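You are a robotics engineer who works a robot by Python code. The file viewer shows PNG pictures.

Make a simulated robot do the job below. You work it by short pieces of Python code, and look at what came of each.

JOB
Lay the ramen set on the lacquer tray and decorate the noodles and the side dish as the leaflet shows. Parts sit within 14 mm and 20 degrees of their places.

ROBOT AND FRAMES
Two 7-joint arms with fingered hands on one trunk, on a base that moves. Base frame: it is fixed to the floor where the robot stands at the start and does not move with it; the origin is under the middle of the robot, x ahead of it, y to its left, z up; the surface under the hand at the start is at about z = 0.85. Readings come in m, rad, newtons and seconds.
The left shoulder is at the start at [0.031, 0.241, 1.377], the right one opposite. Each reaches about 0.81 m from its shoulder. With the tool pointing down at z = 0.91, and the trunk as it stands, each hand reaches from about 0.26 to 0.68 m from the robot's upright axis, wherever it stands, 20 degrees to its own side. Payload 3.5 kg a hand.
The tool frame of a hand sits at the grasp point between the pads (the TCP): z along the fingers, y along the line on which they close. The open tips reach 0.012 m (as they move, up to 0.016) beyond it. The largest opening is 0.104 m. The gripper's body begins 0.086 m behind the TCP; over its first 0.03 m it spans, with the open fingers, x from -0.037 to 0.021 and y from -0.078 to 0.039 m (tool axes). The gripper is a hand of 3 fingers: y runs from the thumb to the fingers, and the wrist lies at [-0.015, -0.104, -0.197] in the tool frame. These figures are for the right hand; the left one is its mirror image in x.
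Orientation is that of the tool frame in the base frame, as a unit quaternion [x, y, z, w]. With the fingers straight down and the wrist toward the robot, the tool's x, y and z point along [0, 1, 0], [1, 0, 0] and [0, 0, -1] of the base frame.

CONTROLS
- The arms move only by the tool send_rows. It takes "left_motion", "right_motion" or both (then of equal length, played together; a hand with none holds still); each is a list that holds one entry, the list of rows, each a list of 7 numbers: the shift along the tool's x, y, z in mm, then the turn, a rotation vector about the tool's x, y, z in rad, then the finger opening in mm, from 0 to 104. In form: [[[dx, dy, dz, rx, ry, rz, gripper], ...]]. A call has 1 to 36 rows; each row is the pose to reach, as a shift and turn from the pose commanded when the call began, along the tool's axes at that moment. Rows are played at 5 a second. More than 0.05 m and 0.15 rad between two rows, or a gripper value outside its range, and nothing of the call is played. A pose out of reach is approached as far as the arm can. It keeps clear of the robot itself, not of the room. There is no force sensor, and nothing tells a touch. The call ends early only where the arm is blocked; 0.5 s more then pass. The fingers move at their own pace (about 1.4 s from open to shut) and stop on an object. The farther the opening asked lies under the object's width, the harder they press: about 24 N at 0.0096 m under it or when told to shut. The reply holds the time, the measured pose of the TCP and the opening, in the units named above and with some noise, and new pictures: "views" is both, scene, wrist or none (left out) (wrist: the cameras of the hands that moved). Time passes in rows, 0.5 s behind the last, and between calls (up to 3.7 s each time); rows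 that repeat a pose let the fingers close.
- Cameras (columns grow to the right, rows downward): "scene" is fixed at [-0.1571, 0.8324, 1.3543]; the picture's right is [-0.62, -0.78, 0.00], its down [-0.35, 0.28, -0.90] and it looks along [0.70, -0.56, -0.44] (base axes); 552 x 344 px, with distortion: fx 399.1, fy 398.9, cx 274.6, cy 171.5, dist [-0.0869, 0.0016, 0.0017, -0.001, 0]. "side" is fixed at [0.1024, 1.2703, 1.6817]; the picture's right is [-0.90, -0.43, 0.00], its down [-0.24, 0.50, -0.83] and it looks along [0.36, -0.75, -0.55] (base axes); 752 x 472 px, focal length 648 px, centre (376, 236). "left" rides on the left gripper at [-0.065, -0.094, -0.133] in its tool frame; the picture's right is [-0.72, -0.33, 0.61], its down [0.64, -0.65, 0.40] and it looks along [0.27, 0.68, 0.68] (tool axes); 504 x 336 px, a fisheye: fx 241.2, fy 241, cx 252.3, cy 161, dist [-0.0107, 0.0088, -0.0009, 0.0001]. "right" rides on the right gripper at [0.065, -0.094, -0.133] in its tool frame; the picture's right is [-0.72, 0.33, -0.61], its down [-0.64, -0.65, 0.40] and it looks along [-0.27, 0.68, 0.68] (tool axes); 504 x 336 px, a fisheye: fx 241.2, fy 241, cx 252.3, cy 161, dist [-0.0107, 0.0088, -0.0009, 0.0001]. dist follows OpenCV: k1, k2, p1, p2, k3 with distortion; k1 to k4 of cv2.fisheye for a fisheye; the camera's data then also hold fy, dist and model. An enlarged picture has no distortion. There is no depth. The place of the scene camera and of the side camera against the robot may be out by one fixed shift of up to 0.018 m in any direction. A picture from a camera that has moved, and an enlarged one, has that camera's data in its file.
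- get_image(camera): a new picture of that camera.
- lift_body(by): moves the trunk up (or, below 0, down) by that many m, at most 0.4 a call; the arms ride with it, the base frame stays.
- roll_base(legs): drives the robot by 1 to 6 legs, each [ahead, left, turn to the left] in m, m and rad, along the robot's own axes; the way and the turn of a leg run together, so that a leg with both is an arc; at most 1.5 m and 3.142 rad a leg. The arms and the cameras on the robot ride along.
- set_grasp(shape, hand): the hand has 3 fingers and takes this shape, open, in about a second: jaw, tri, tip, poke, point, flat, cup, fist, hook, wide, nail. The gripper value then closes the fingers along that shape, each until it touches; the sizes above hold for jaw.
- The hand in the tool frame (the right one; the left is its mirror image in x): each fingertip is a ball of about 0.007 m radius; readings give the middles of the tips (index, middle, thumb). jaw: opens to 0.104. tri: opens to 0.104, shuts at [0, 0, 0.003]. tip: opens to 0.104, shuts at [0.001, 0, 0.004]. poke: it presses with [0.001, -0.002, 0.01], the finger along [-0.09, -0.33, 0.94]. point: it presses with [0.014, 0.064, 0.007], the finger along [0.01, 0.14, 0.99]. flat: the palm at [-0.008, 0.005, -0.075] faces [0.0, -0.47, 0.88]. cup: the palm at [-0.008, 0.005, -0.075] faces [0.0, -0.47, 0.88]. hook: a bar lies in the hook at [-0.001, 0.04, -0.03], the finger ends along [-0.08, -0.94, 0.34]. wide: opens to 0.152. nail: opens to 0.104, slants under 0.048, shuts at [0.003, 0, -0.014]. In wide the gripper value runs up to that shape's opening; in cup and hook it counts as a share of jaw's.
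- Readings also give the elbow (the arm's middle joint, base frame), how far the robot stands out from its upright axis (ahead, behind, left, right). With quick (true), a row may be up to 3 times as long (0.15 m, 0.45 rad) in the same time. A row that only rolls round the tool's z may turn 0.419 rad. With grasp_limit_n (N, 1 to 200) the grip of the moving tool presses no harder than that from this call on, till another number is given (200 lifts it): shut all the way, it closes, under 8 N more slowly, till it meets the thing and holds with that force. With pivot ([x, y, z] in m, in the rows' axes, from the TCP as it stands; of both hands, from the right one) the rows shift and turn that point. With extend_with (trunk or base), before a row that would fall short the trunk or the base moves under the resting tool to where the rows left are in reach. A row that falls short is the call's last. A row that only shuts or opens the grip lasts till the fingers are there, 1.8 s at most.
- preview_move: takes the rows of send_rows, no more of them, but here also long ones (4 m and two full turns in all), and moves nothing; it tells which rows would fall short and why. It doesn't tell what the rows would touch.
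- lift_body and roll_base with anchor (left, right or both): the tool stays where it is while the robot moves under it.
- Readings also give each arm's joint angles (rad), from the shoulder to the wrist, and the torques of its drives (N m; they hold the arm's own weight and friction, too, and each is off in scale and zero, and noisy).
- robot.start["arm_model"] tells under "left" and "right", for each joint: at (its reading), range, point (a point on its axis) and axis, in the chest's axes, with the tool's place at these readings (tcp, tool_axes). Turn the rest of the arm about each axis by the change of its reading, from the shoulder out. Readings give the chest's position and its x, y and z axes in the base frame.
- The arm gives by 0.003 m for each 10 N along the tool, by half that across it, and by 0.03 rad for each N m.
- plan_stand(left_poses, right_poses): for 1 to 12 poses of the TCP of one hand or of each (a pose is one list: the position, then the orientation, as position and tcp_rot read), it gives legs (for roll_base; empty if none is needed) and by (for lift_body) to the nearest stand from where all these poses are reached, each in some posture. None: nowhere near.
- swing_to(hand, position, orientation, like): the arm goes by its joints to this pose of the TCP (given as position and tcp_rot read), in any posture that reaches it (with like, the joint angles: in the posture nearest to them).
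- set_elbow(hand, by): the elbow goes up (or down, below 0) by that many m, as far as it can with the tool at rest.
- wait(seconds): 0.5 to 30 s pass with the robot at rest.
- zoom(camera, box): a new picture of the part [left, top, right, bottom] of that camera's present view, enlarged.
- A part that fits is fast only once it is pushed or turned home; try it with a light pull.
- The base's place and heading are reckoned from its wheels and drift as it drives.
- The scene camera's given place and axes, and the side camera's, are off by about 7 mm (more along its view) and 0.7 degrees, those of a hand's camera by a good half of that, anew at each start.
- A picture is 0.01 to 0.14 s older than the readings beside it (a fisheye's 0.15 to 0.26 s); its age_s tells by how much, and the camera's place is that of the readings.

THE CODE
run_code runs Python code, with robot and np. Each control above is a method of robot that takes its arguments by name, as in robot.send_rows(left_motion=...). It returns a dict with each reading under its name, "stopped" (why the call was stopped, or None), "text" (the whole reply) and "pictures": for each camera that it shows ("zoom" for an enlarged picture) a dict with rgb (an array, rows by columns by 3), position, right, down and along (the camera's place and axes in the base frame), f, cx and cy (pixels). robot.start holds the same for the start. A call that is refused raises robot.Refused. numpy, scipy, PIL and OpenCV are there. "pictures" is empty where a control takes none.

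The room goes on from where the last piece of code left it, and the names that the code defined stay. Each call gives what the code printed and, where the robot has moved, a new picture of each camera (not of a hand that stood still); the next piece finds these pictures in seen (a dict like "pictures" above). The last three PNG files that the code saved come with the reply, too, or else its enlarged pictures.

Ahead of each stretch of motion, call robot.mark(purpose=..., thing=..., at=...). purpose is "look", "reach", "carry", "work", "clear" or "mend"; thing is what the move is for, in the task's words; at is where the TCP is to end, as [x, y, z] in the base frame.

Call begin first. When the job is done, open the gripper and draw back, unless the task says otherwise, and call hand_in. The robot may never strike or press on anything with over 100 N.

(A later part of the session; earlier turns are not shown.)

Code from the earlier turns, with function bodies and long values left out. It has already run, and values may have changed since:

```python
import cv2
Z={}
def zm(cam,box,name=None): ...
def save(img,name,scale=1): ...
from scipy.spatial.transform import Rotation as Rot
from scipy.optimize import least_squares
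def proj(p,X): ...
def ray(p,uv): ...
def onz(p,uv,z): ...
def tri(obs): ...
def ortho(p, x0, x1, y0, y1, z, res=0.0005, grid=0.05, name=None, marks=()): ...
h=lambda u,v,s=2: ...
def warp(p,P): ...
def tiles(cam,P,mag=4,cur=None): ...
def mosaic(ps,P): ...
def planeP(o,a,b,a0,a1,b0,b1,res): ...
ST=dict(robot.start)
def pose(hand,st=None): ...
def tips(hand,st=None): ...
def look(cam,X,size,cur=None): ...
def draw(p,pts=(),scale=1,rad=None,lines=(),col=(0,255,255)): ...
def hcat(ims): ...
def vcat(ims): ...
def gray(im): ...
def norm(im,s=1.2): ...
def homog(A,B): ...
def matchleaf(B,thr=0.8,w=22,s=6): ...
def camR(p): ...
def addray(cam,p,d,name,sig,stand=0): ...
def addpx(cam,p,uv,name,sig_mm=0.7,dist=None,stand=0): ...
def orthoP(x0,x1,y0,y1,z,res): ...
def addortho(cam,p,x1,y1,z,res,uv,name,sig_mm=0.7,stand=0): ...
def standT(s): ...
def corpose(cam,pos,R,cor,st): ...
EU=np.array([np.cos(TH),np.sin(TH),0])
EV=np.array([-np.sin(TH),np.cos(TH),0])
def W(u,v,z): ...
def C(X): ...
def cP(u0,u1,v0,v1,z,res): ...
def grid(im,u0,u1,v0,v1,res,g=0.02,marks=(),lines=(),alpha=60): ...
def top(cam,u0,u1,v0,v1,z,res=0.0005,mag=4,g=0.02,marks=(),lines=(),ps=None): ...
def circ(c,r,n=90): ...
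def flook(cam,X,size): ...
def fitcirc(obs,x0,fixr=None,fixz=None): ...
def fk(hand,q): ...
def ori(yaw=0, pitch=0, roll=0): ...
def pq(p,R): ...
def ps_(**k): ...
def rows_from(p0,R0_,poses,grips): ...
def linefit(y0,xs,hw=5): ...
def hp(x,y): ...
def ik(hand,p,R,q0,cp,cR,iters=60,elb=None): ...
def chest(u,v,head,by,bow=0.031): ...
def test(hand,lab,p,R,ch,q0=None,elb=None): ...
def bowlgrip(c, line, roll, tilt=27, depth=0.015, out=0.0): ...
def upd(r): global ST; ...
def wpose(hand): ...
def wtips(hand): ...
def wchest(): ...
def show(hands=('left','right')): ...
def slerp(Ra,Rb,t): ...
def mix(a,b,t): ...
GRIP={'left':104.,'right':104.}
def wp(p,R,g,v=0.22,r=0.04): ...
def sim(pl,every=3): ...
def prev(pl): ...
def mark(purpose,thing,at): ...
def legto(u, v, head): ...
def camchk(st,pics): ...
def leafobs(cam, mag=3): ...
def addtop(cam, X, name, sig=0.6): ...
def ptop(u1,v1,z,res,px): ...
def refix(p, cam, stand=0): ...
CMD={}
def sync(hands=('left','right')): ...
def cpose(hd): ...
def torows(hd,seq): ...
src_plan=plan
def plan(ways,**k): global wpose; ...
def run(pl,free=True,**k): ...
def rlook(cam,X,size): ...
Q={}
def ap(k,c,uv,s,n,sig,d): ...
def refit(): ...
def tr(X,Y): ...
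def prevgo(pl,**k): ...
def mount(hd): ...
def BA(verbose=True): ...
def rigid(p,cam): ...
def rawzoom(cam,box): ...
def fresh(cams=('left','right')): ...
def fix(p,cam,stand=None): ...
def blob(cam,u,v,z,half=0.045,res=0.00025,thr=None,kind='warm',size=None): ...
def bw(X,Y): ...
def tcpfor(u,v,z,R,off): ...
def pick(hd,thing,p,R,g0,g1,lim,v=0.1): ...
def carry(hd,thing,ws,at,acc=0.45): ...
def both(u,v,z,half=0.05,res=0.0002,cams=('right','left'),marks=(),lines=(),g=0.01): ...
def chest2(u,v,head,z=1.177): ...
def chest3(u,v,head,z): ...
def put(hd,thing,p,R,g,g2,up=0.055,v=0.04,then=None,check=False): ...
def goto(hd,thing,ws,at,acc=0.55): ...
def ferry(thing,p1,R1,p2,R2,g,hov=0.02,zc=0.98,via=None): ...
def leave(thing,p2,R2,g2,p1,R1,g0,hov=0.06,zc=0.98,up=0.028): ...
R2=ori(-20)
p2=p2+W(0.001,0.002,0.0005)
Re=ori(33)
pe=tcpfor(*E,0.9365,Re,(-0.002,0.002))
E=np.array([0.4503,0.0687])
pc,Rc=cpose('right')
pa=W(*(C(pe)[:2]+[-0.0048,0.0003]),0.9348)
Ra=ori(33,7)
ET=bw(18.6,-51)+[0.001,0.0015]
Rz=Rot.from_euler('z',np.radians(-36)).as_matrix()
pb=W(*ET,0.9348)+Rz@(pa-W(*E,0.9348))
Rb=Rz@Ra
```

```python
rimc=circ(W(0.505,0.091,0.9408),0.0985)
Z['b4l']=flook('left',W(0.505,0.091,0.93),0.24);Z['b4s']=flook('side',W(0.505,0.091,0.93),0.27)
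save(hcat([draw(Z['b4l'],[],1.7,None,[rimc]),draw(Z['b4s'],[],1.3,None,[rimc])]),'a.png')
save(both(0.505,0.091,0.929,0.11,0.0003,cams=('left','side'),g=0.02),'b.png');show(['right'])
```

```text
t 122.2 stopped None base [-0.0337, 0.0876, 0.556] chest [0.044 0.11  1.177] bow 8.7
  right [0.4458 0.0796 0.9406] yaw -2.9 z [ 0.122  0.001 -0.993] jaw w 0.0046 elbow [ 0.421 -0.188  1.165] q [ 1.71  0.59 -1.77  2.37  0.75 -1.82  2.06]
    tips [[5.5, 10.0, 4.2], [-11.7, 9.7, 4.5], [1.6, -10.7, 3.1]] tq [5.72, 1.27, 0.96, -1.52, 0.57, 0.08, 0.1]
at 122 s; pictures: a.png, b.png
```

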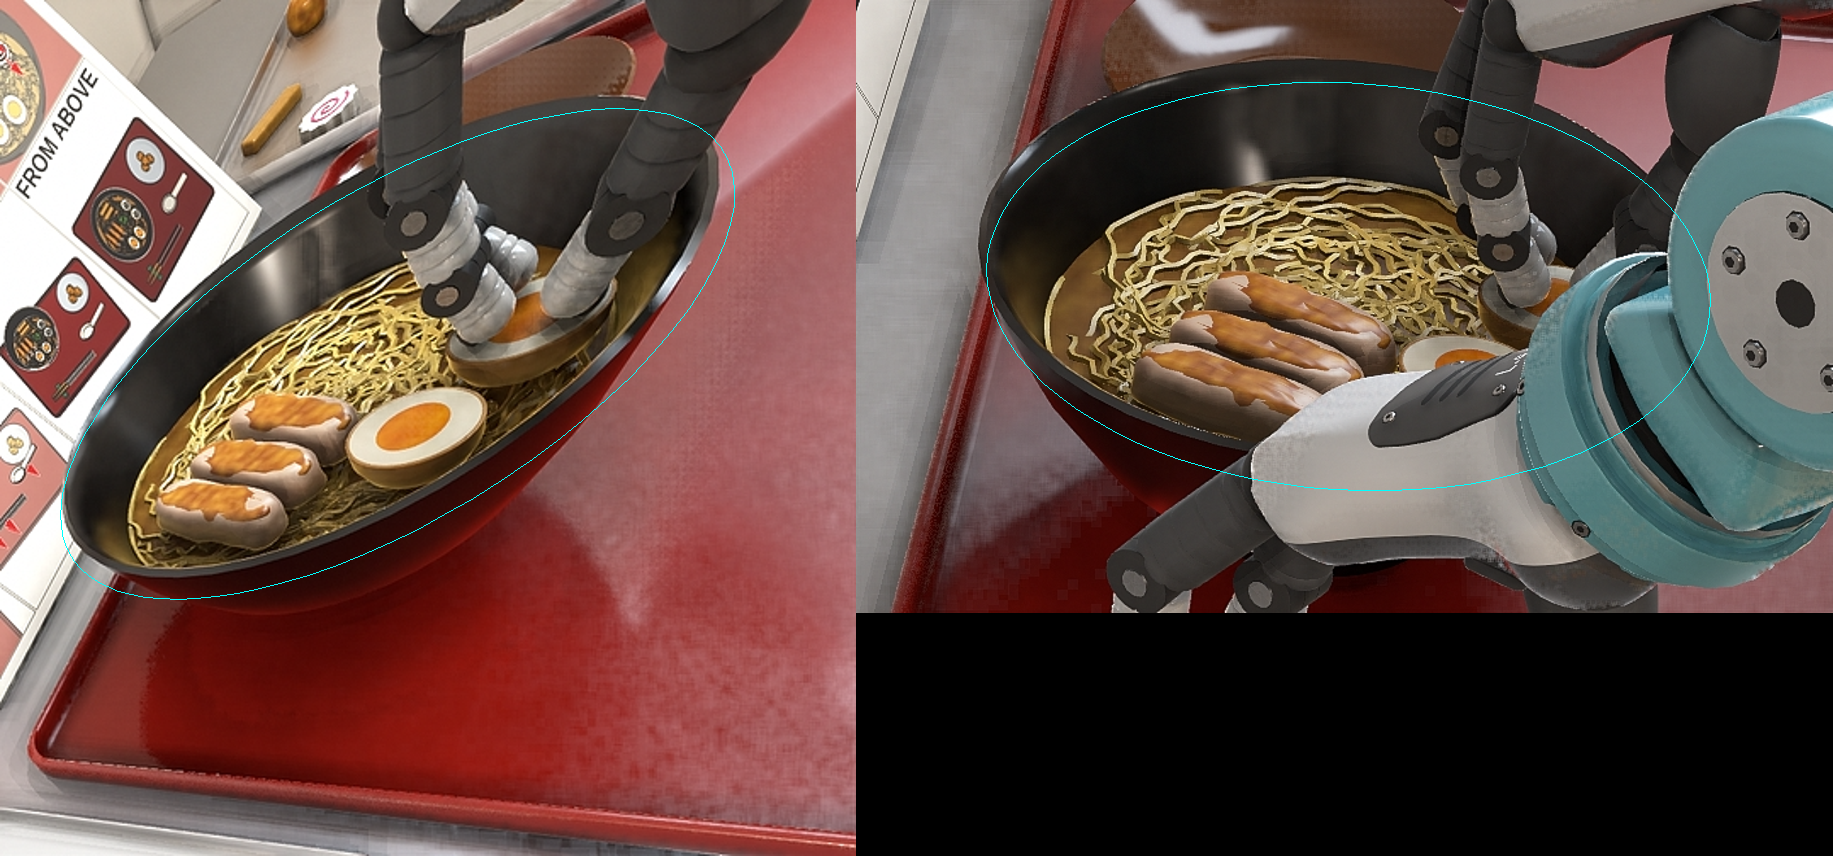

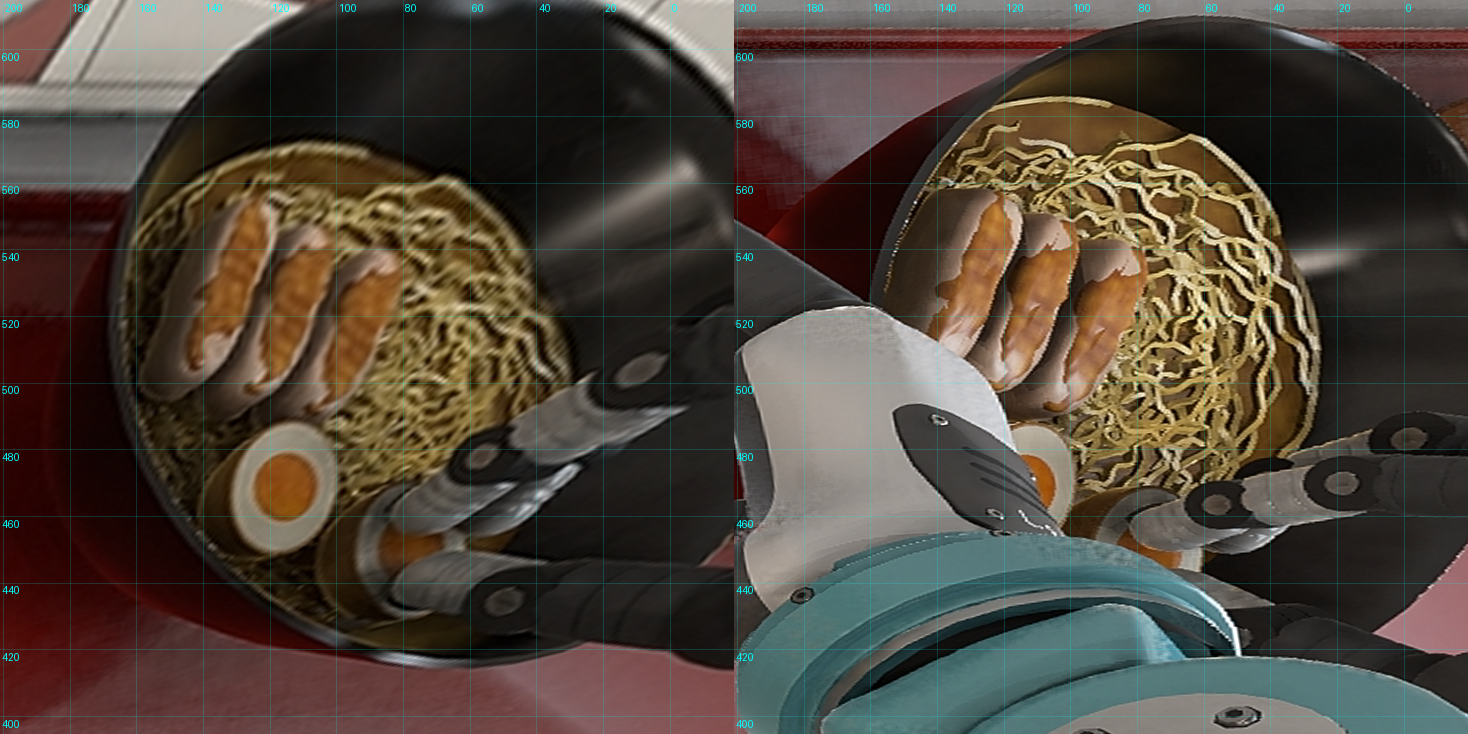

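```python
def rimfit(cams,guess,z=0.9408,r=0.0985):
    # outer rim edge against the background, found along the predicted outline
    obs=[]
    for p in cams:
        g_=gray(p['rgb']).astype('f4');g_=cv2.GaussianBlur(np.log(g_+15),(0,0),0.8);uvs=[]
        for a in np.linspace(0,2*np.pi,72,endpoint=False):
            d=np.cos(a)*EU+np.sin(a)*EV;c=W(guess[0],guess[1],z);vd=c+r*d-p['position'];vd/=np.linalg.norm(vd)
            if vd@d<-0.25:continue
            rs=np.linspace(r-0.005,r+0.007,49);uv=proj(p,c+rs[:,None]*d)
            if uv.min()<2 or uv[:,0].max()>g_.shape[1]-2 or uv[:,1].max()>g_.shape[0]-2:continue
            pr=cv2.remap(g_,(uv[:,:1]-.5).astype('f4'),(uv[:,1:]-.5).astype('f4'),cv2.INTER_LINEAR)[:,0];dg=pr[4:]-pr[:-4];k=dg.argmax()
            if dg[k]>0.12 and pr[:max(k,1)].mean()<np.log(115):uvs.append(c+rs[k+2]*d)
        obs+=uvs
    P=C(np.array(obs))[:,:2];s=least_squares(lambda x:(np.linalg.norm(P-x,axis=1)-r)*1e3,guess,loss='cauchy',f_scale=0.5);return s.x,len(P),np.median(np.abs(s.fun)).round(2)
g=np.array([0.508,0.081])
for _ in range(3):g,n,e=rimfit([Z['b4l'],Z['b4s']],g)
print(g,n,e,rimfit([Z['b4l']],g),rimfit([Z['b4s']],g),rimfit([Z['b3l'],Z['b3s']],[0.505,0.091]))
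def bowlyaw(p0,c0,p1,c1):
    def polar(p,c):
        a=np.radians(np.arange(0,360,0.5))[:,None,None];r=np.linspace(0.02,0.072,100)[None,:,None]
        P=W(c[0],c[1],0.914)+r*(np.cos(a)*EU+np.sin(a)*EV);return norm(warp(p,P)[0],1.0)
    A,B=polar(p0,c0),polar(p1,c1);sc=[(np.roll(A,k,0)*B).sum() for k in range(-80,81)];k=int(np.argmax(sc));return (k-80)*0.5,round(max(sc)/np.std(sc),1)
print(bowlyaw(Z['b3s'],[0.505,0.091],Z['b4s'],g),bowlyaw(Z['b3l'],[0.505,0.091],Z['b4l'],g))
save(hcat([draw(Z['b4l'],[],1.7,None,[circ(W(*g,0.9408),0.0985)]),draw(Z['b4s'],[],1.3,None,[circ(W(*g,0.9408),0.0985)])]),'a.png');B1=g
```

```text
[0.50927497 0.07960032] 74 1.01 (array([0.51023538, 0.08065657]), 36, np.float64(0.82)) (array([0.50927923, 0.07887816]), 39, np.float64(0.5)) (array([0.50600657, 0.09069763]), 79, np.float64(0.5))
(-24.0, np.float32(4.7)) (-24.0, np.float32(4.6))
at 122 s; pictures: a.png
```

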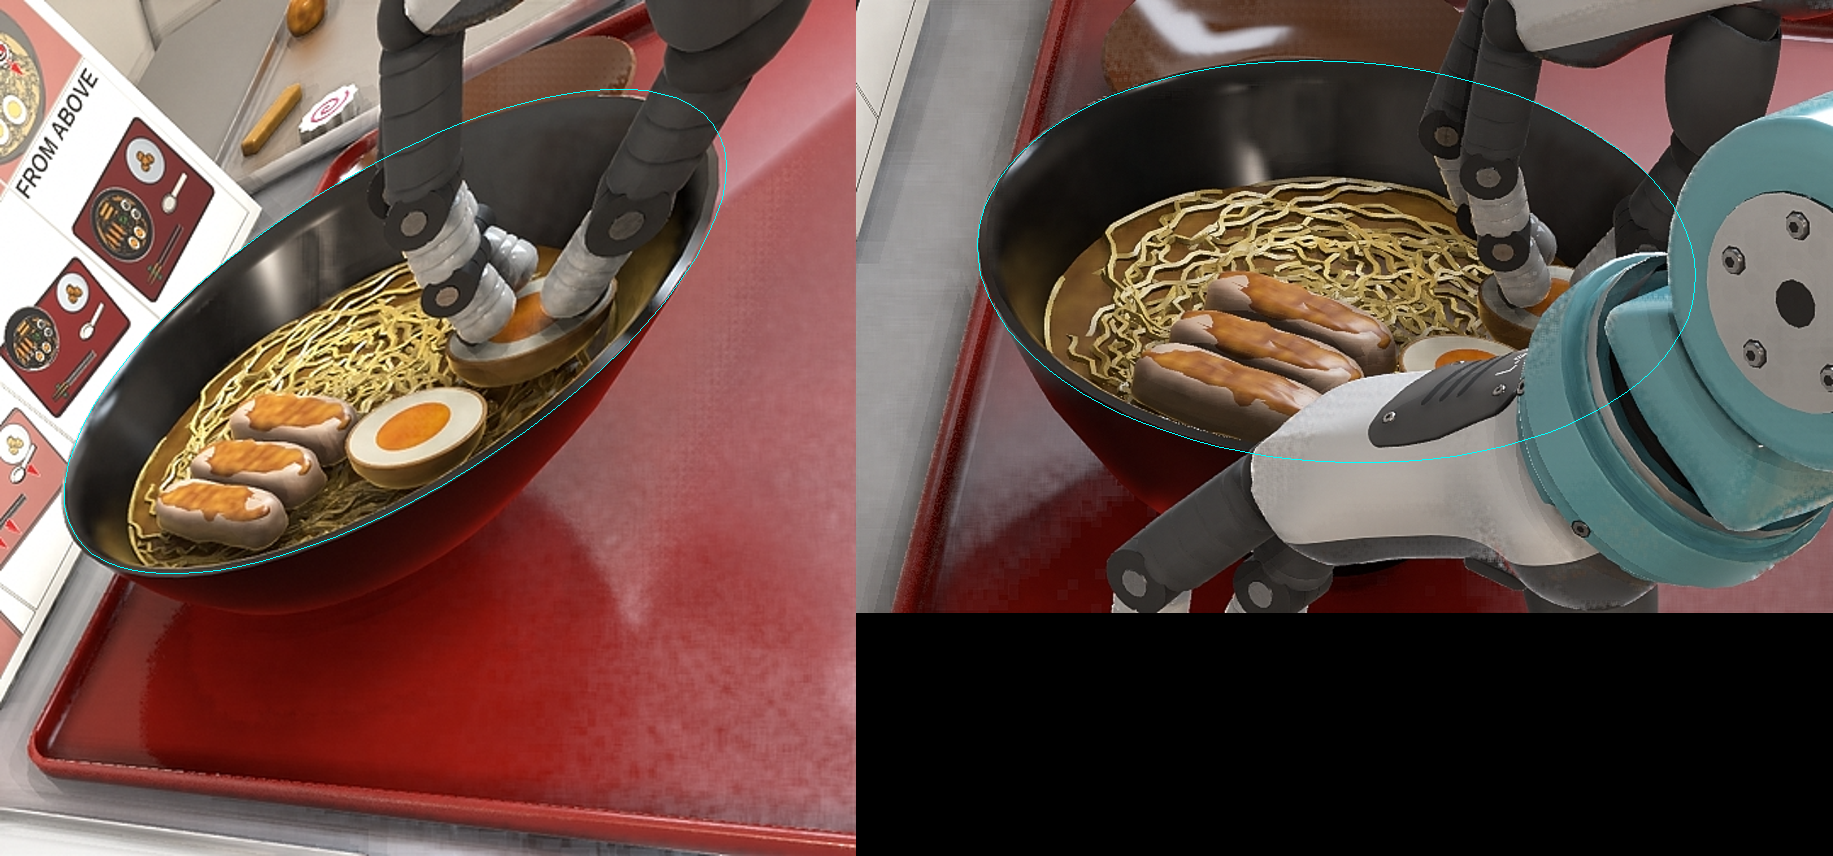

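```python
GL=bowlgrip((*B1,0.9408),-24,25,depth=0.011)['left'];GL1=bowlgrip((*B1,0.9408),-24,25,depth=-0.022)['left']
mark('mend','bowl of noodles',GL[0])
pb2=pb+[0,0,0.0042]
r=upd(robot.set_grasp(shape='jaw',hand='left'));GRIP['left']=104.
ways={'left':[wp(GL1[0]+W(-0.01,0.03,0.03),slerp(cpose('left')[1],GL[1],0.85),34,r=0.03),wp(GL1[0],GL[1],24,v=0.1)],'right':[wp(pb2,Rb,6),wp(pb2,Rb,6)]}
pl_=plan(ways);ok=prev(pl_);sim({'left':pl_['left']},4)
if ok:
    keep=list(CMD['right']);r=run(pl_,free=False);show();fresh()
    rimc=circ(W(*B1,0.9408),0.0985);allt=np.vstack([wtips('left'),wtips('right')])
    save(hcat([draw(flook('right',GL[0],0.16),allt,1.5,0.007,[rimc]),draw(flook('side',GL[0],0.25),allt,1.3,0.007,[rimc])]),'a.png')
    save(draw(flook('left',GL[0],0.2),allt,1.6,0.007,[rimc]),'b.png')
```

```text
15 rows: every row is in reach
left 3 [0.493 0.328 0.999] g83 err 0.000 0.00 q [ 1.6   0.77 -1.39  1.73  1.63 -0.86 -0.23] elb [0.18 0.59 1.15] wr [0.41 0.44 1.18]
left 7 [0.522 0.258 0.994] g54 err 0.000 0.00 q [ 1.44  0.54 -1.23  1.44  1.98 -0.92 -1.  ] elb [0.22 0.54 1.11] wr [0.47 0.42 1.14]
left 11 [0.546 0.198 0.981] g31 err 0.000 0.00 q [ 1.39  0.22 -1.11  0.95  2.17 -1.22 -1.64] elb [0.27 0.46 1.09] wr [0.54 0.38 1.1 ]
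left 14 [0.553 0.177 0.96 ] g24 err 0.000 0.00 q [ 1.41  0.04 -1.09  0.63  2.2  -1.39 -1.91] elb [0.29 0.41 1.09] wr [0.56 0.37 1.08]
left 15 rows; off mm [ 0.7  1.7 -0.1] deg [-0.2 -0.1 -0.2] w 0.0252 elb [0.286 0.411 1.091]
right 15 rows; off mm [-0.7  0.6  3. ] deg [-0.   0.1  0.2] w 0.0059 elb [ 0.421 -0.188  1.165]
t 126.6 stopped None base [-0.0337, 0.0875, 0.556] chest [0.045 0.111 1.177] bow 8.7
  left [0.5534 0.1788 0.9603] yaw -113.9 z [ 0.216 -0.55  -0.806] jaw w 0.0252 elbow [0.286 0.411 1.091] q [ 1.4   0.04 -1.05  0.64  2.16 -1.4  -1.9 ]
    tips [[-5.7, 16.7, 4.0], [11.2, 21.1, 4.2], [0.0, -18.9, 3.0]] tq [16.45, -0.62, 3.5, 3.33, 0.71, 0.14, 0.09]
  right [0.4474 0.0788 0.942 ] yaw -3.3 z [ 0.122 -0.004 -0.992] jaw w 0.0059 elbow [ 0.421 -0.188  1.165] q [ 1.71  0.59 -1.77  2.37  0.75 -1.83  2.06]
    tips [[5.5, 10.0, 4.2], [-10.5, 9.7, 3.6], [0.0, -11.3, 3.1]] tq [8.72, 0.1, 2.87, -0.13, -0.07, 0.21, 0.16]
at 127 s; pictures: scene, left, side, a.png, b.png
```

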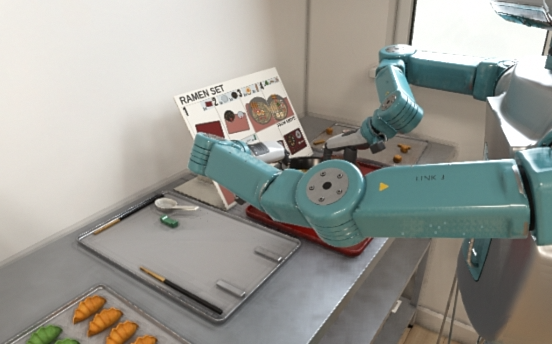

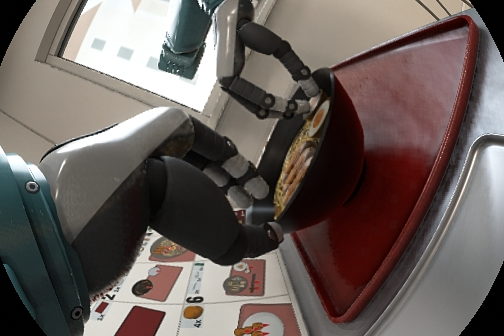

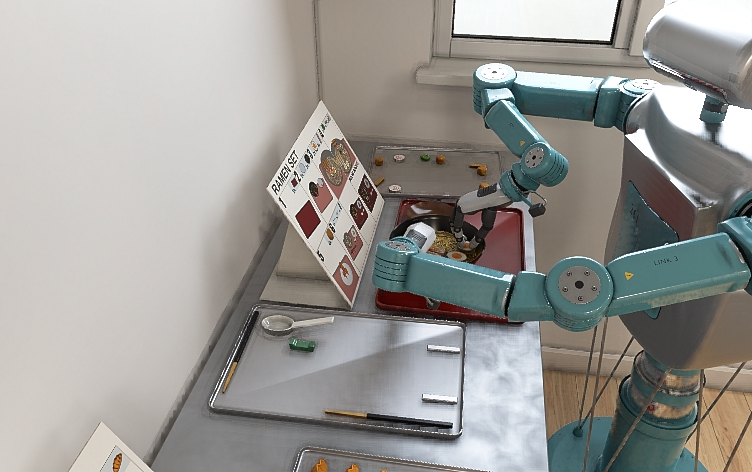

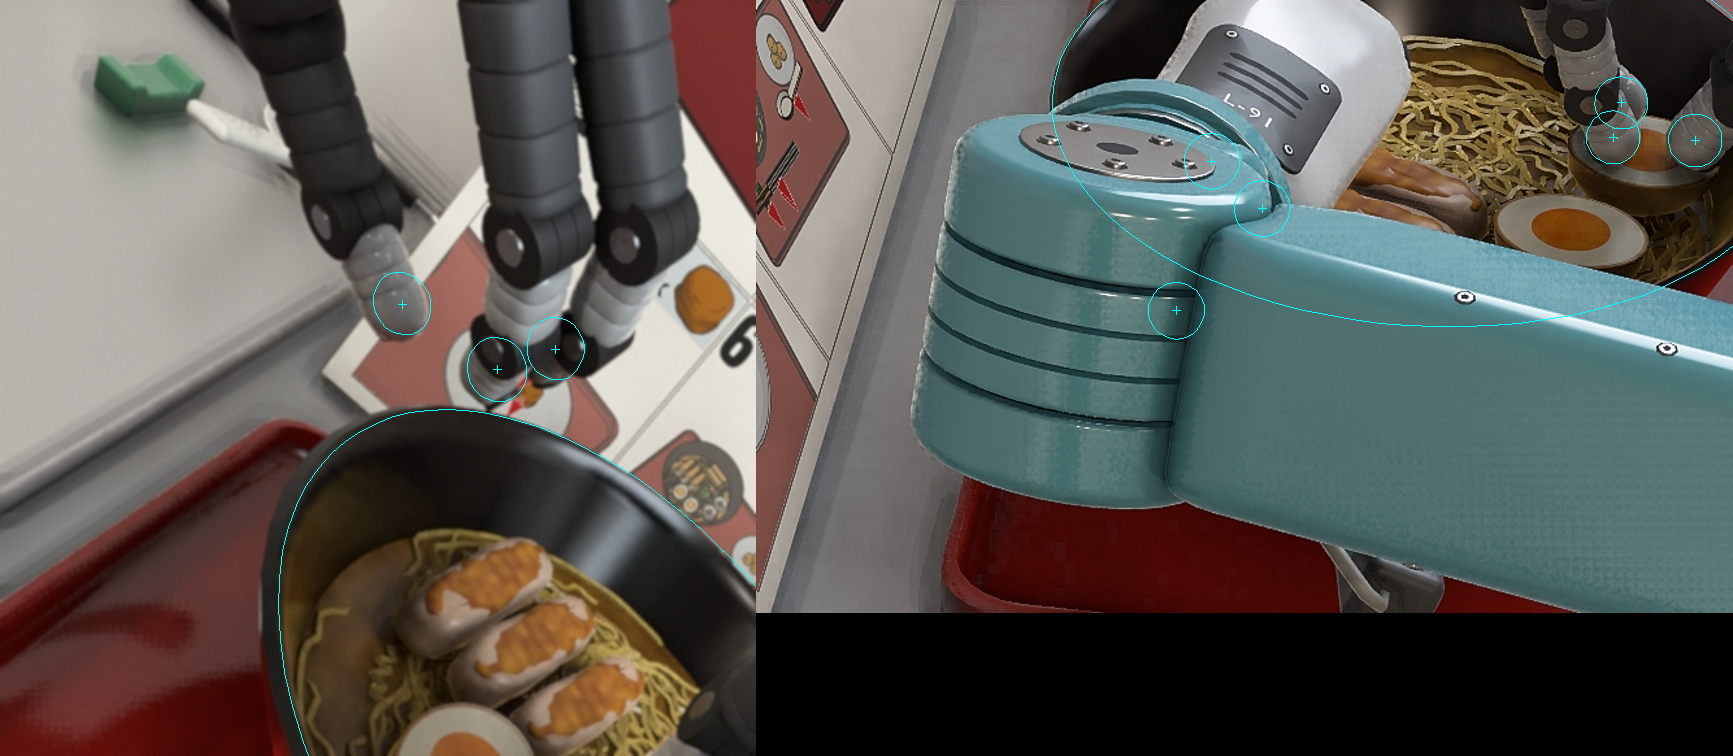

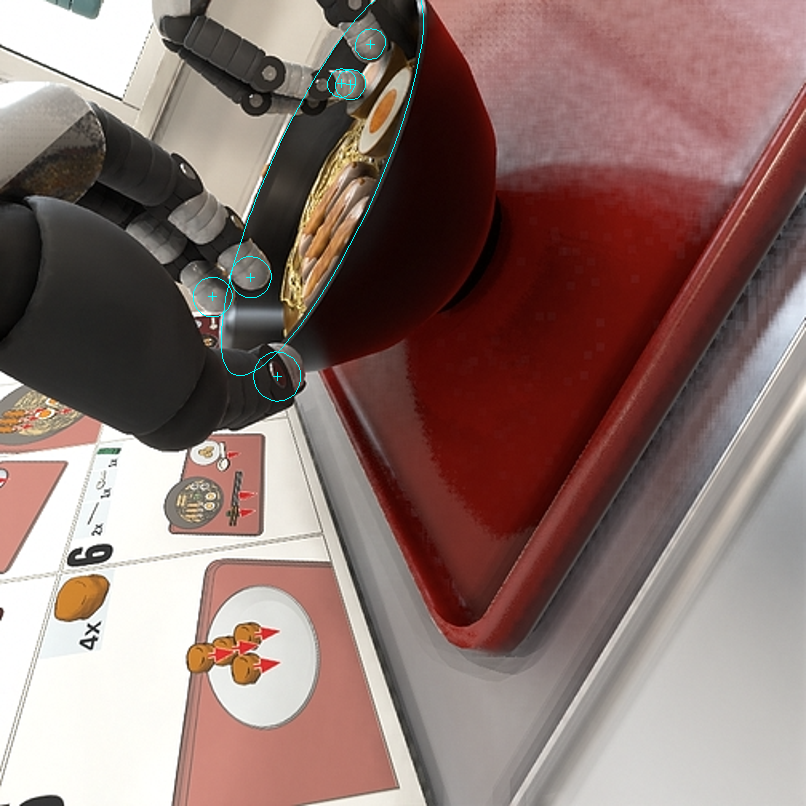

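```python
import inspect
show()
print(GL, GL1, pb2, GRIP)
```

```text
t 126.6 stopped None base [-0.0337, 0.0875, 0.556] chest [0.045 0.111 1.177] bow 8.7
  left [0.5534 0.1788 0.9603] yaw -113.9 z [ 0.216 -0.55  -0.806] jaw w 0.0252 elbow [0.286 0.411 1.091] q [ 1.4   0.04 -1.05  0.64  2.16 -1.4  -1.9 ]
    tips [[-5.7, 16.7, 4.0], [11.2, 21.1, 4.2], [0.0, -18.9, 3.0]] tq [16.45, -0.62, 3.5, 3.33, 0.71, 0.14, 0.09]
  right [0.4474 0.0788 0.942 ] yaw -3.3 z [ 0.122 -0.004 -0.992] jaw w 0.0059 elbow [ 0.421 -0.188  1.165] q [ 1.71  0.59 -1.77  2.37  0.75 -1.83  2.06]
    tips [[5.5, 10.0, 4.2], [-10.5, 9.7, 3.6], [0.0, -11.3, 3.1]] tq [8.72, 0.1, 2.87, -0.13, -0.07, 0.21, 0.16]
(array([0.47984469, 0.30864255, 0.93099893]), array([[ 0.92407719, -0.12246399,  0.36205512],
       [ 0.06547671, -0.88255039, -0.46563677],
       [ 0.37655563,  0.4539905 , -0.80752615]])) (array([0.48190384, 0.32348206, 0.96040214]), array([[ 0.92407719, -0.12246399,  0.36205512],
       [ 0.06547671, -0.88255039, -0.46563677],
       [ 0.37655563,  0.4539905 , -0.80752615]])) [0.4087737 0.1993841 0.939    ] {'left': np.float64(24.0), 'right': np.float64(6.0)}
at 127 s; pictures: none, as the robot has not moved
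```

```python
fresh()
save(hcat([flook('left',W(0.51,0.10,0.93),0.3),flook('right',W(0.49,0.08,0.92),0.3)]),'a.png')
save(hcat([flook('scene',W(0.51,0.08,0.92),0.35),flook('side',W(0.51,0.08,0.92),0.35)]),'b.png')
print(B1, C(GL[0]), C(GL1[0]))
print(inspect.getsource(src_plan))
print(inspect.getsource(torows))
```

```text
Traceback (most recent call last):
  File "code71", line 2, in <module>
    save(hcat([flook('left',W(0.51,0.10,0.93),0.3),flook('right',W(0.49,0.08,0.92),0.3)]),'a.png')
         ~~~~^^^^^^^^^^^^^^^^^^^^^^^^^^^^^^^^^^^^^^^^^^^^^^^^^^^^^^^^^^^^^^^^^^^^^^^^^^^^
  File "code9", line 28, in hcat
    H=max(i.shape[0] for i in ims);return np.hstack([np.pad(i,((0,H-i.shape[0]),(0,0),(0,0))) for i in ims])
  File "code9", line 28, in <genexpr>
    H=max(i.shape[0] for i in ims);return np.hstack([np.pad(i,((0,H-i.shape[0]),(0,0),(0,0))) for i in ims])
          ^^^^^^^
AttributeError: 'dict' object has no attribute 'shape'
at 127 s; pictures: 635_zoom.png, 636_zoom.png
```

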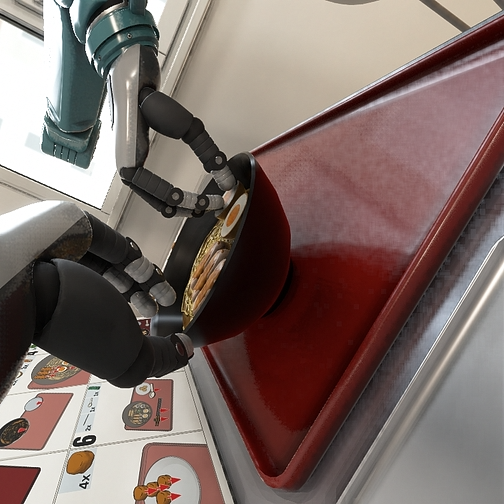

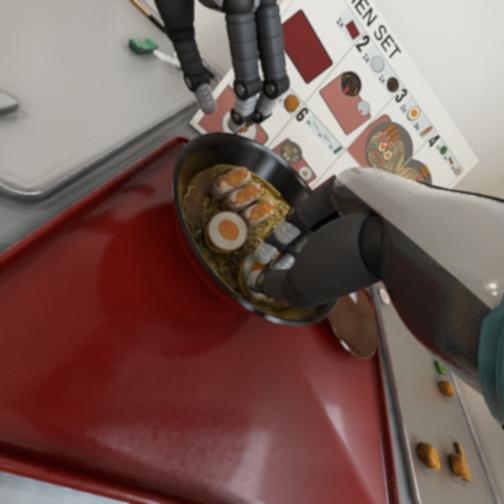

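```python
save(hcat([flook('scene',W(0.51,0.08,0.92),0.35)['rgb'],flook('side',W(0.51,0.08,0.92),0.35)['rgb']]),'b.png')
print(B1, C(GL[0]), C(GL1[0]))
```

```text
[0.50927497 0.07960032] [0.54661587 0.16346937 0.93099893] [0.55270948 0.17715582 0.96040214]
at 127 s; pictures: b.png
```

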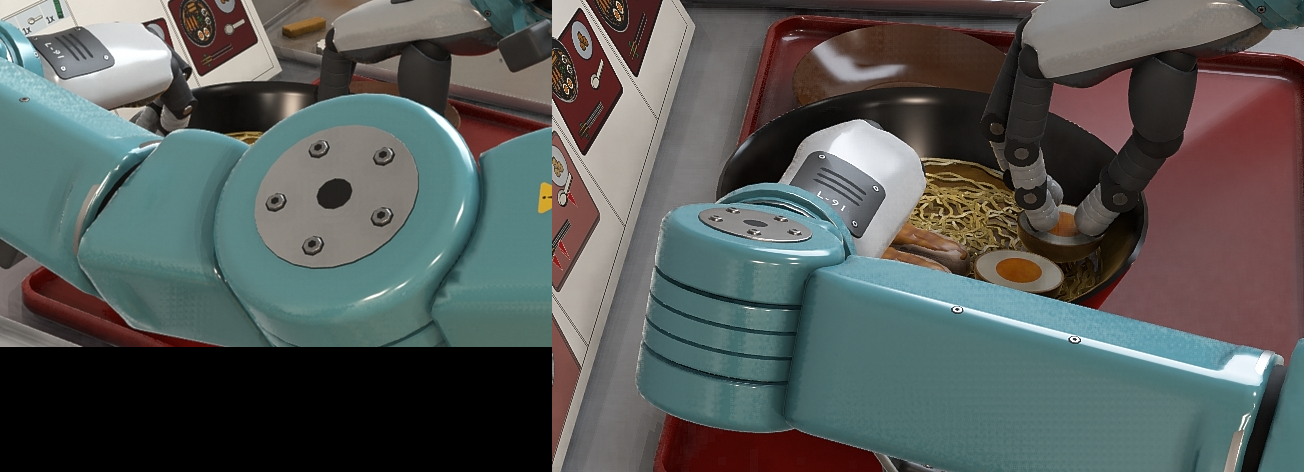

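```python
mark('mend','bowl',GL[0])
pl_=plan({'left':[wp(GL[0],GL[1],21,v=0.06)]},acc=0.25);pl_['left']+=[(GL[0],GL[1],0.0)]
if prev(pl_):
    r=run(pl_,free=False,grasp_limit_n=24)
show();fresh()
save(hcat([flook('left',W(0.545,0.16,0.93),0.12)['rgb'],flook('right',W(0.5,0.1,0.92),0.22)['rgb']]),'a.png')
```

```text
5 rows: every row is in reach
left 5 rows; off mm [-0.9  1.5 -0.8] deg [-0.1 -0.2 -0.2] w 0.0003 elb [0.279 0.406 1.075]
t 130.1 stopped None base [-0.0338, 0.0876, 0.556] chest [0.045 0.11  1.177] bow 8.7
  left [0.5457 0.1649 0.9302] yaw -113.8 z [ 0.215 -0.548 -0.808] jaw w 0.0003 elbow [0.279 0.406 1.075] q [ 1.33  0.03 -1.05  0.66  2.13 -1.35 -1.93]
    tips [[-7.4, 4.0, 3.7], [11.7, 5.1, 2.6], [0.0, -8.0, 2.1]] tq [15.93, -0.39, 4.01, 2.54, 0.5, 0.4, -0.07]
  right [0.4473 0.079  0.9418] yaw -3.3 z [ 0.122 -0.004 -0.992] jaw w 0.0059 elbow [ 0.421 -0.188  1.165] q [ 1.71  0.59 -1.77  2.37  0.75 -1.83  2.06]
    tips [[5.5, 10.0, 4.2], [-10.5, 9.7, 3.6], [0.0, -11.3, 3.1]] tq [8.77, 0.14, 3.3, 0.35, 0.08, 0.08, 0.15]
at 130 s; pictures: scene, left, side, a.png
```

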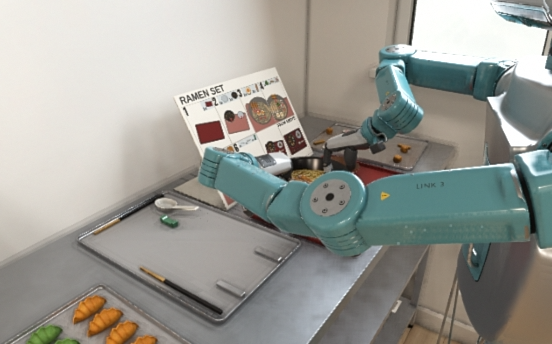

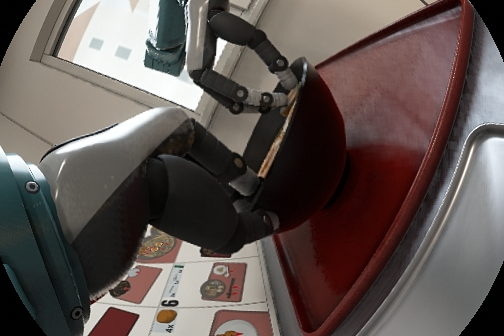

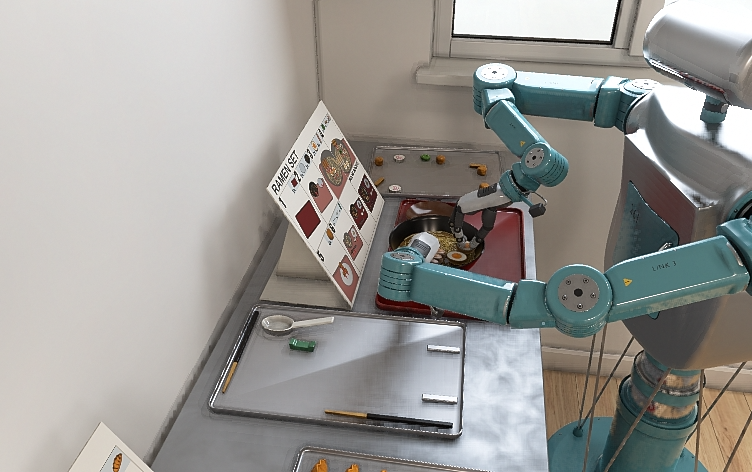

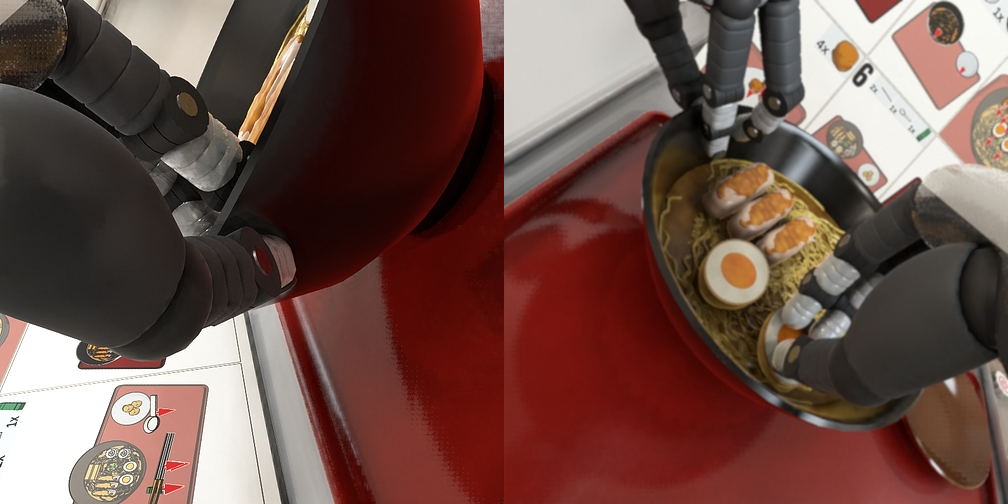

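```python
cT=np.array([0.5052,0.091]);N=10;L=[];Rr_=[]
pR0,RR0=cpose('right');print(C(pR0))
dE=W(0.454-0.4495,0.0715-0.076,0)+[0,0,0.0007]
for i in range(1,N+1):
    s=0.5-0.5*np.cos(np.pi*i/N);c=B1+(cT-B1)*s
    p,R=bowlgrip((c[0],c[1],0.9408),-24*(1-s),25,depth=0.011)['left'];L.append((p,R,0.0));Rr_.append((pR0+dE*s,RR0,6.0))
print(C(bowlgrip((B1[0],B1[1],0.9408),-24,25,depth=0.011)['left'][0]),C(cpose('left')[0]),C(L[-1][0]),C(Rr_[-1][0]))
pl_={'left':L,'right':Rr_}
if prev(pl_):
    mark('mend','bowl',L[-1][0]);r=run(pl_,free=False)
show();fresh()
save(hcat([flook('side',W(0.505,0.09,0.93),0.25)['rgb'],flook('right',W(0.5,0.1,0.92),0.22)['rgb']]),'a.png')
```

```text
[0.44803338 0.07820515 0.939     ]
[0.54661587 0.16346937 0.93099893] [0.54661587 0.16346937 0.93099893] [0.5052     0.1828061  0.93099893] [0.45253338 0.07370515 0.9397    ]
10 rows: every row is in reach
left 10 rows; off mm [ 0.3  0.9 -0.3] deg [-0.4 -0.1  0.1] w 0.0002 elb [0.208 0.52  1.044]
right 10 rows; off mm [ 1.3 -0.4  0.7] deg [ 0.1 -0.   0.2] w 0.005 elb [ 0.42  -0.195  1.167]
t 132.6 stopped None base [-0.0337, 0.0876, 0.556] chest [0.044 0.111 1.179] bow 8.7
  left [0.5055 0.1837 0.9307] yaw -90.3 z [ 0.421 -0.417 -0.805] jaw w 0.0002 elbow [0.208 0.52  1.044] q [ 1.19  0.48 -1.22  1.56  1.91 -0.66 -1.3 ]
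    tips [[-5.3, 4.3, 3.5], [10.9, 5.8, 3.6], [0.8, -8.8, 1.5]] tq [11.99, -1.67, 5.73, 3.24, 0.65, 0.14, 0.07]
  right [0.4539 0.0733 0.9404] yaw -3.2 z [ 0.119 -0.007 -0.993] jaw w 0.005 elbow [ 0.42  -0.195  1.167] q [ 1.71  0.61 -1.77  2.36  0.74 -1.81  2.04]
    tips [[5.5, 10.0, 4.2], [-10.5, 9.7, 3.6], [1.2, -10.4, 2.9]] tq [9.24, -0.36, 3.52, -0.16, -0.23, 0.23, 0.16]
at 133 s; pictures: scene, right, left, side, a.png
```

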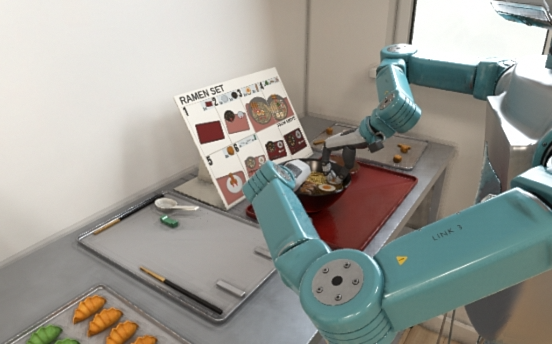

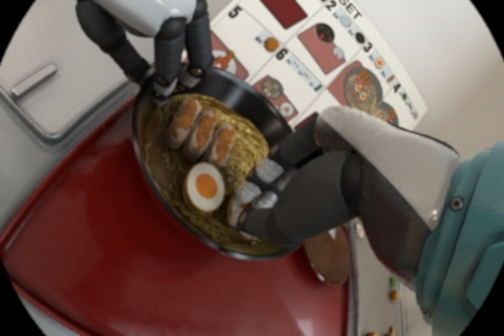

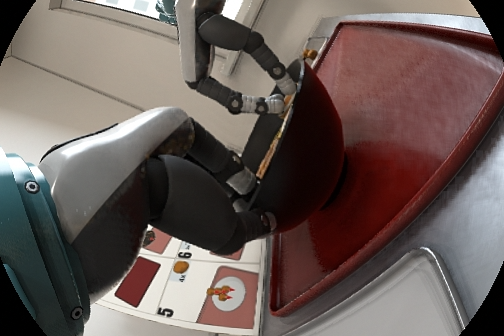

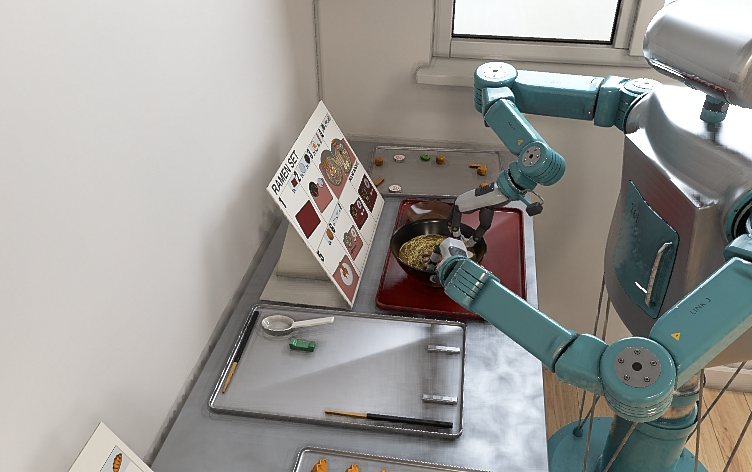

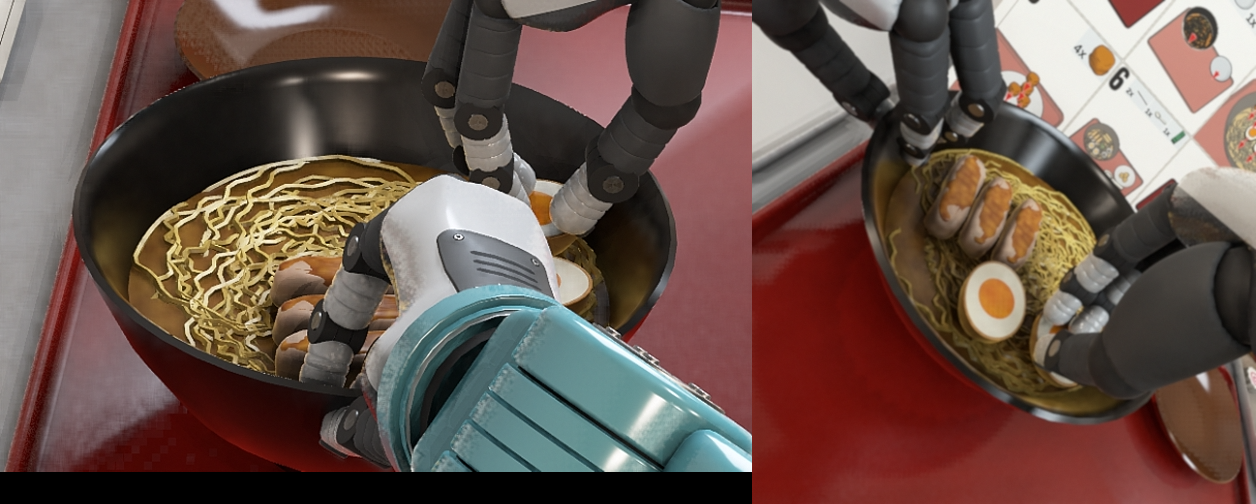

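```python
ps=flook('side',W(0.505,0.09,0.93),0.27);pr=flook('right',W(0.505,0.09,0.93),0.27);pc=flook('scene',W(0.505,0.09,0.93),0.27)
c,n,e=rimfit([ps,pr],[0.505,0.088]);print(c,n,e, rimfit([ps],[0.505,0.088]),rimfit([pr],[0.505,0.088]))
print(bowlyaw(Z['b3s'],[0.505,0.091],ps,c))
save(both(0.49,0.09,0.930,half=0.09,res=0.0003,cams=('right','side')),'a.png')
save(hcat([draw(ps,circ(W(c[0],c[1],0.9408),0.0985),1,1),draw(pr,circ(W(c[0],c[1],0.9408),0.0985),1,1)]),'b.png')
```

```text
[0.50714534 0.08707604] 48 3.0 (array([0.50671983, 0.09619831]), 28, np.float64(0.94)) (array([0.49784816, 0.0902079 ]), 20, np.float64(3.36))
(-40.0, np.float32(2.3))
at 133 s; pictures: a.png, b.png
```

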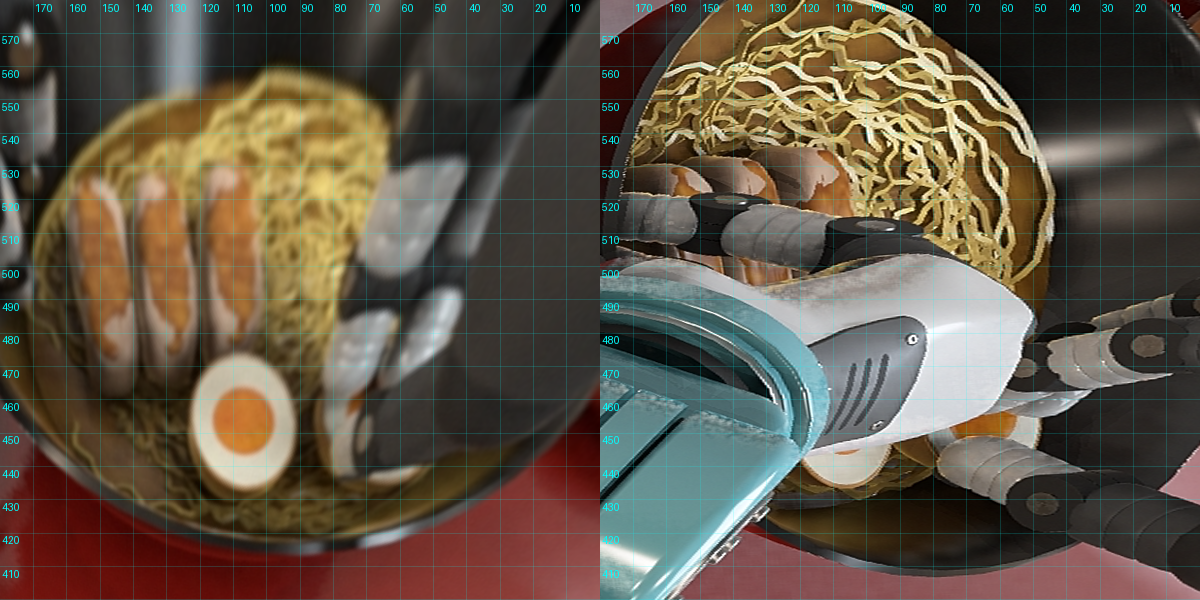

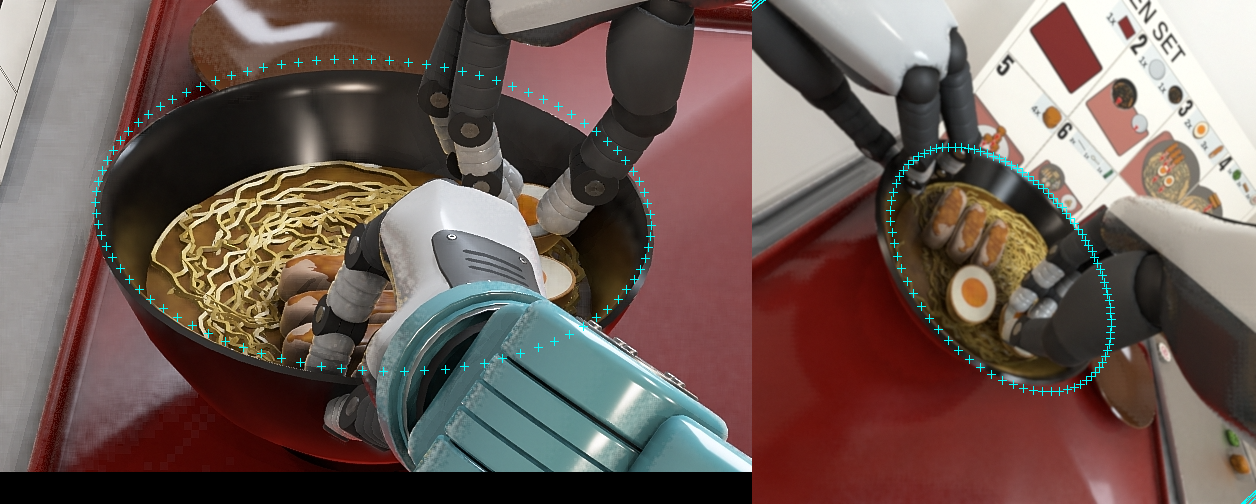

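```python
for g0 in ([0.5065,0.095],[0.506,0.093]):
    print(rimfit([ps,pr],g0),rimfit([ps],g0),rimfit([pr],g0))
c=rimfit([ps,pr],[0.5065,0.095])[0]
def polar(p,c,z=0.914):
    a=np.radians(np.arange(0,360,0.5))[:,None,None];r=np.linspace(0.03,0.072,100)[None,:,None]
    P=W(c[0],c[1],z)+r*(np.cos(a)*EU+np.sin(a)*EV);return norm(warp(p,P)[0],1.0)
A_=polar(Z['b3s'],[0.505,0.091]);best=[]
for du in np.arange(-3,3.1,1):
  for dv in np.arange(-4,4.1,1):
    B_=polar(ps,c+np.array([du,dv])*1e-3);m=np.zeros(720);m[:60]=1;m[-150:]=1
    sc=[(np.roll(A_,k,0)*B_*m[:,None]).sum() for k in range(-50,51)];k=int(np.argmax(sc));best.append((max(sc),du,dv,(k-50)*0.5))
print(sorted(best)[::-1][:4])
save(hcat([draw(ps,circ(W(c[0],c[1],0.9408),0.0985),1,1),draw(pr,circ(W(c[0],c[1],0.9408),0.0985),1,1)]),'b.png')
```

```text
(array([0.50667635, 0.09548114]), 64, np.float64(0.81)) (array([0.5069789, 0.094893 ]), 41, np.float64(0.51)) (array([0.50886211, 0.09667471]), 23, np.float64(0.52))
(array([0.50649819, 0.09524583]), 62, np.float64(0.72)) (array([0.50675294, 0.09471988]), 39, np.float64(0.42)) (array([0.50664696, 0.09571185]), 23, np.float64(0.79))
[(np.float64(40777160.1930732), np.float64(-1.0), np.float64(-1.0), 7.0), (np.float64(37537771.575764485), np.float64(0.0), np.float64(0.0), 6.0), (np.float64(32765947.787894253), np.float64(-1.0), np.float64(0.0), 6.0), (np.float64(31362400.349659372), np.float64(0.0), np.float64(-1.0), 7.0)]
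at 133 s; pictures: b.png
```

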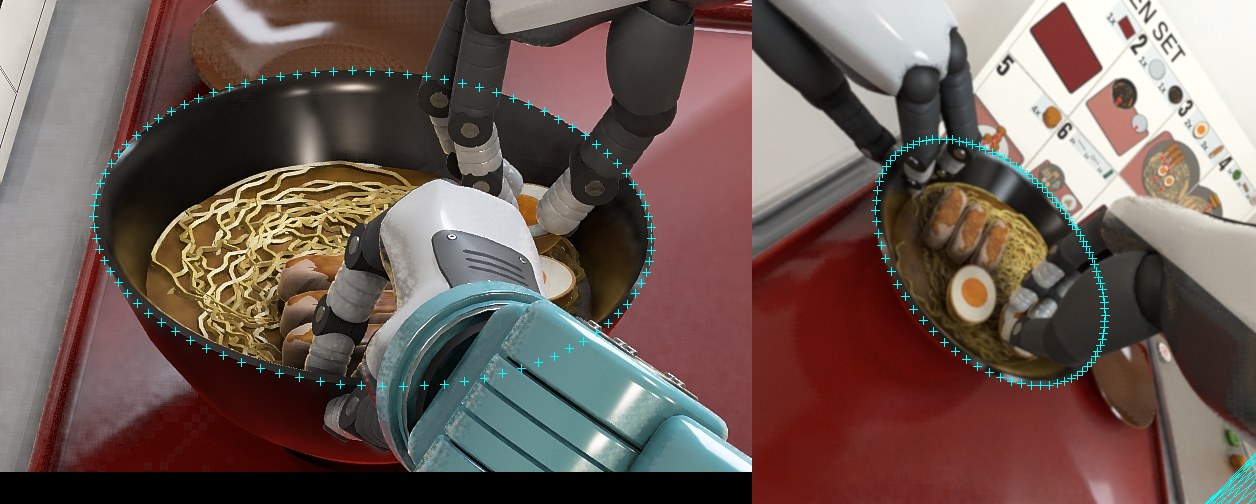

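```python
def ell(u,v,yaw,a=0.0205,b=0.0155,z=0.930,n=36):
    t=np.linspace(0,2*np.pi,n,endpoint=False);y=np.radians(yaw)
    return np.array([W(u+a*np.cos(k)*np.cos(y)-b*np.sin(k)*np.sin(y),v+a*np.cos(k)*np.sin(y)+b*np.sin(k)*np.cos(y),z) for k in t])
save(both(0.452,0.08,0.930,half=0.05,res=0.00016,cams=('right','side')),'a.png')
ims=[flook(c_,W(0.452,0.075,0.93),0.09) for c_ in ('right','side','scene')]
save(hcat([i['rgb'] for i in ims]),'b.png')
```

```text
at 133 s; pictures: a.png, b.png
```

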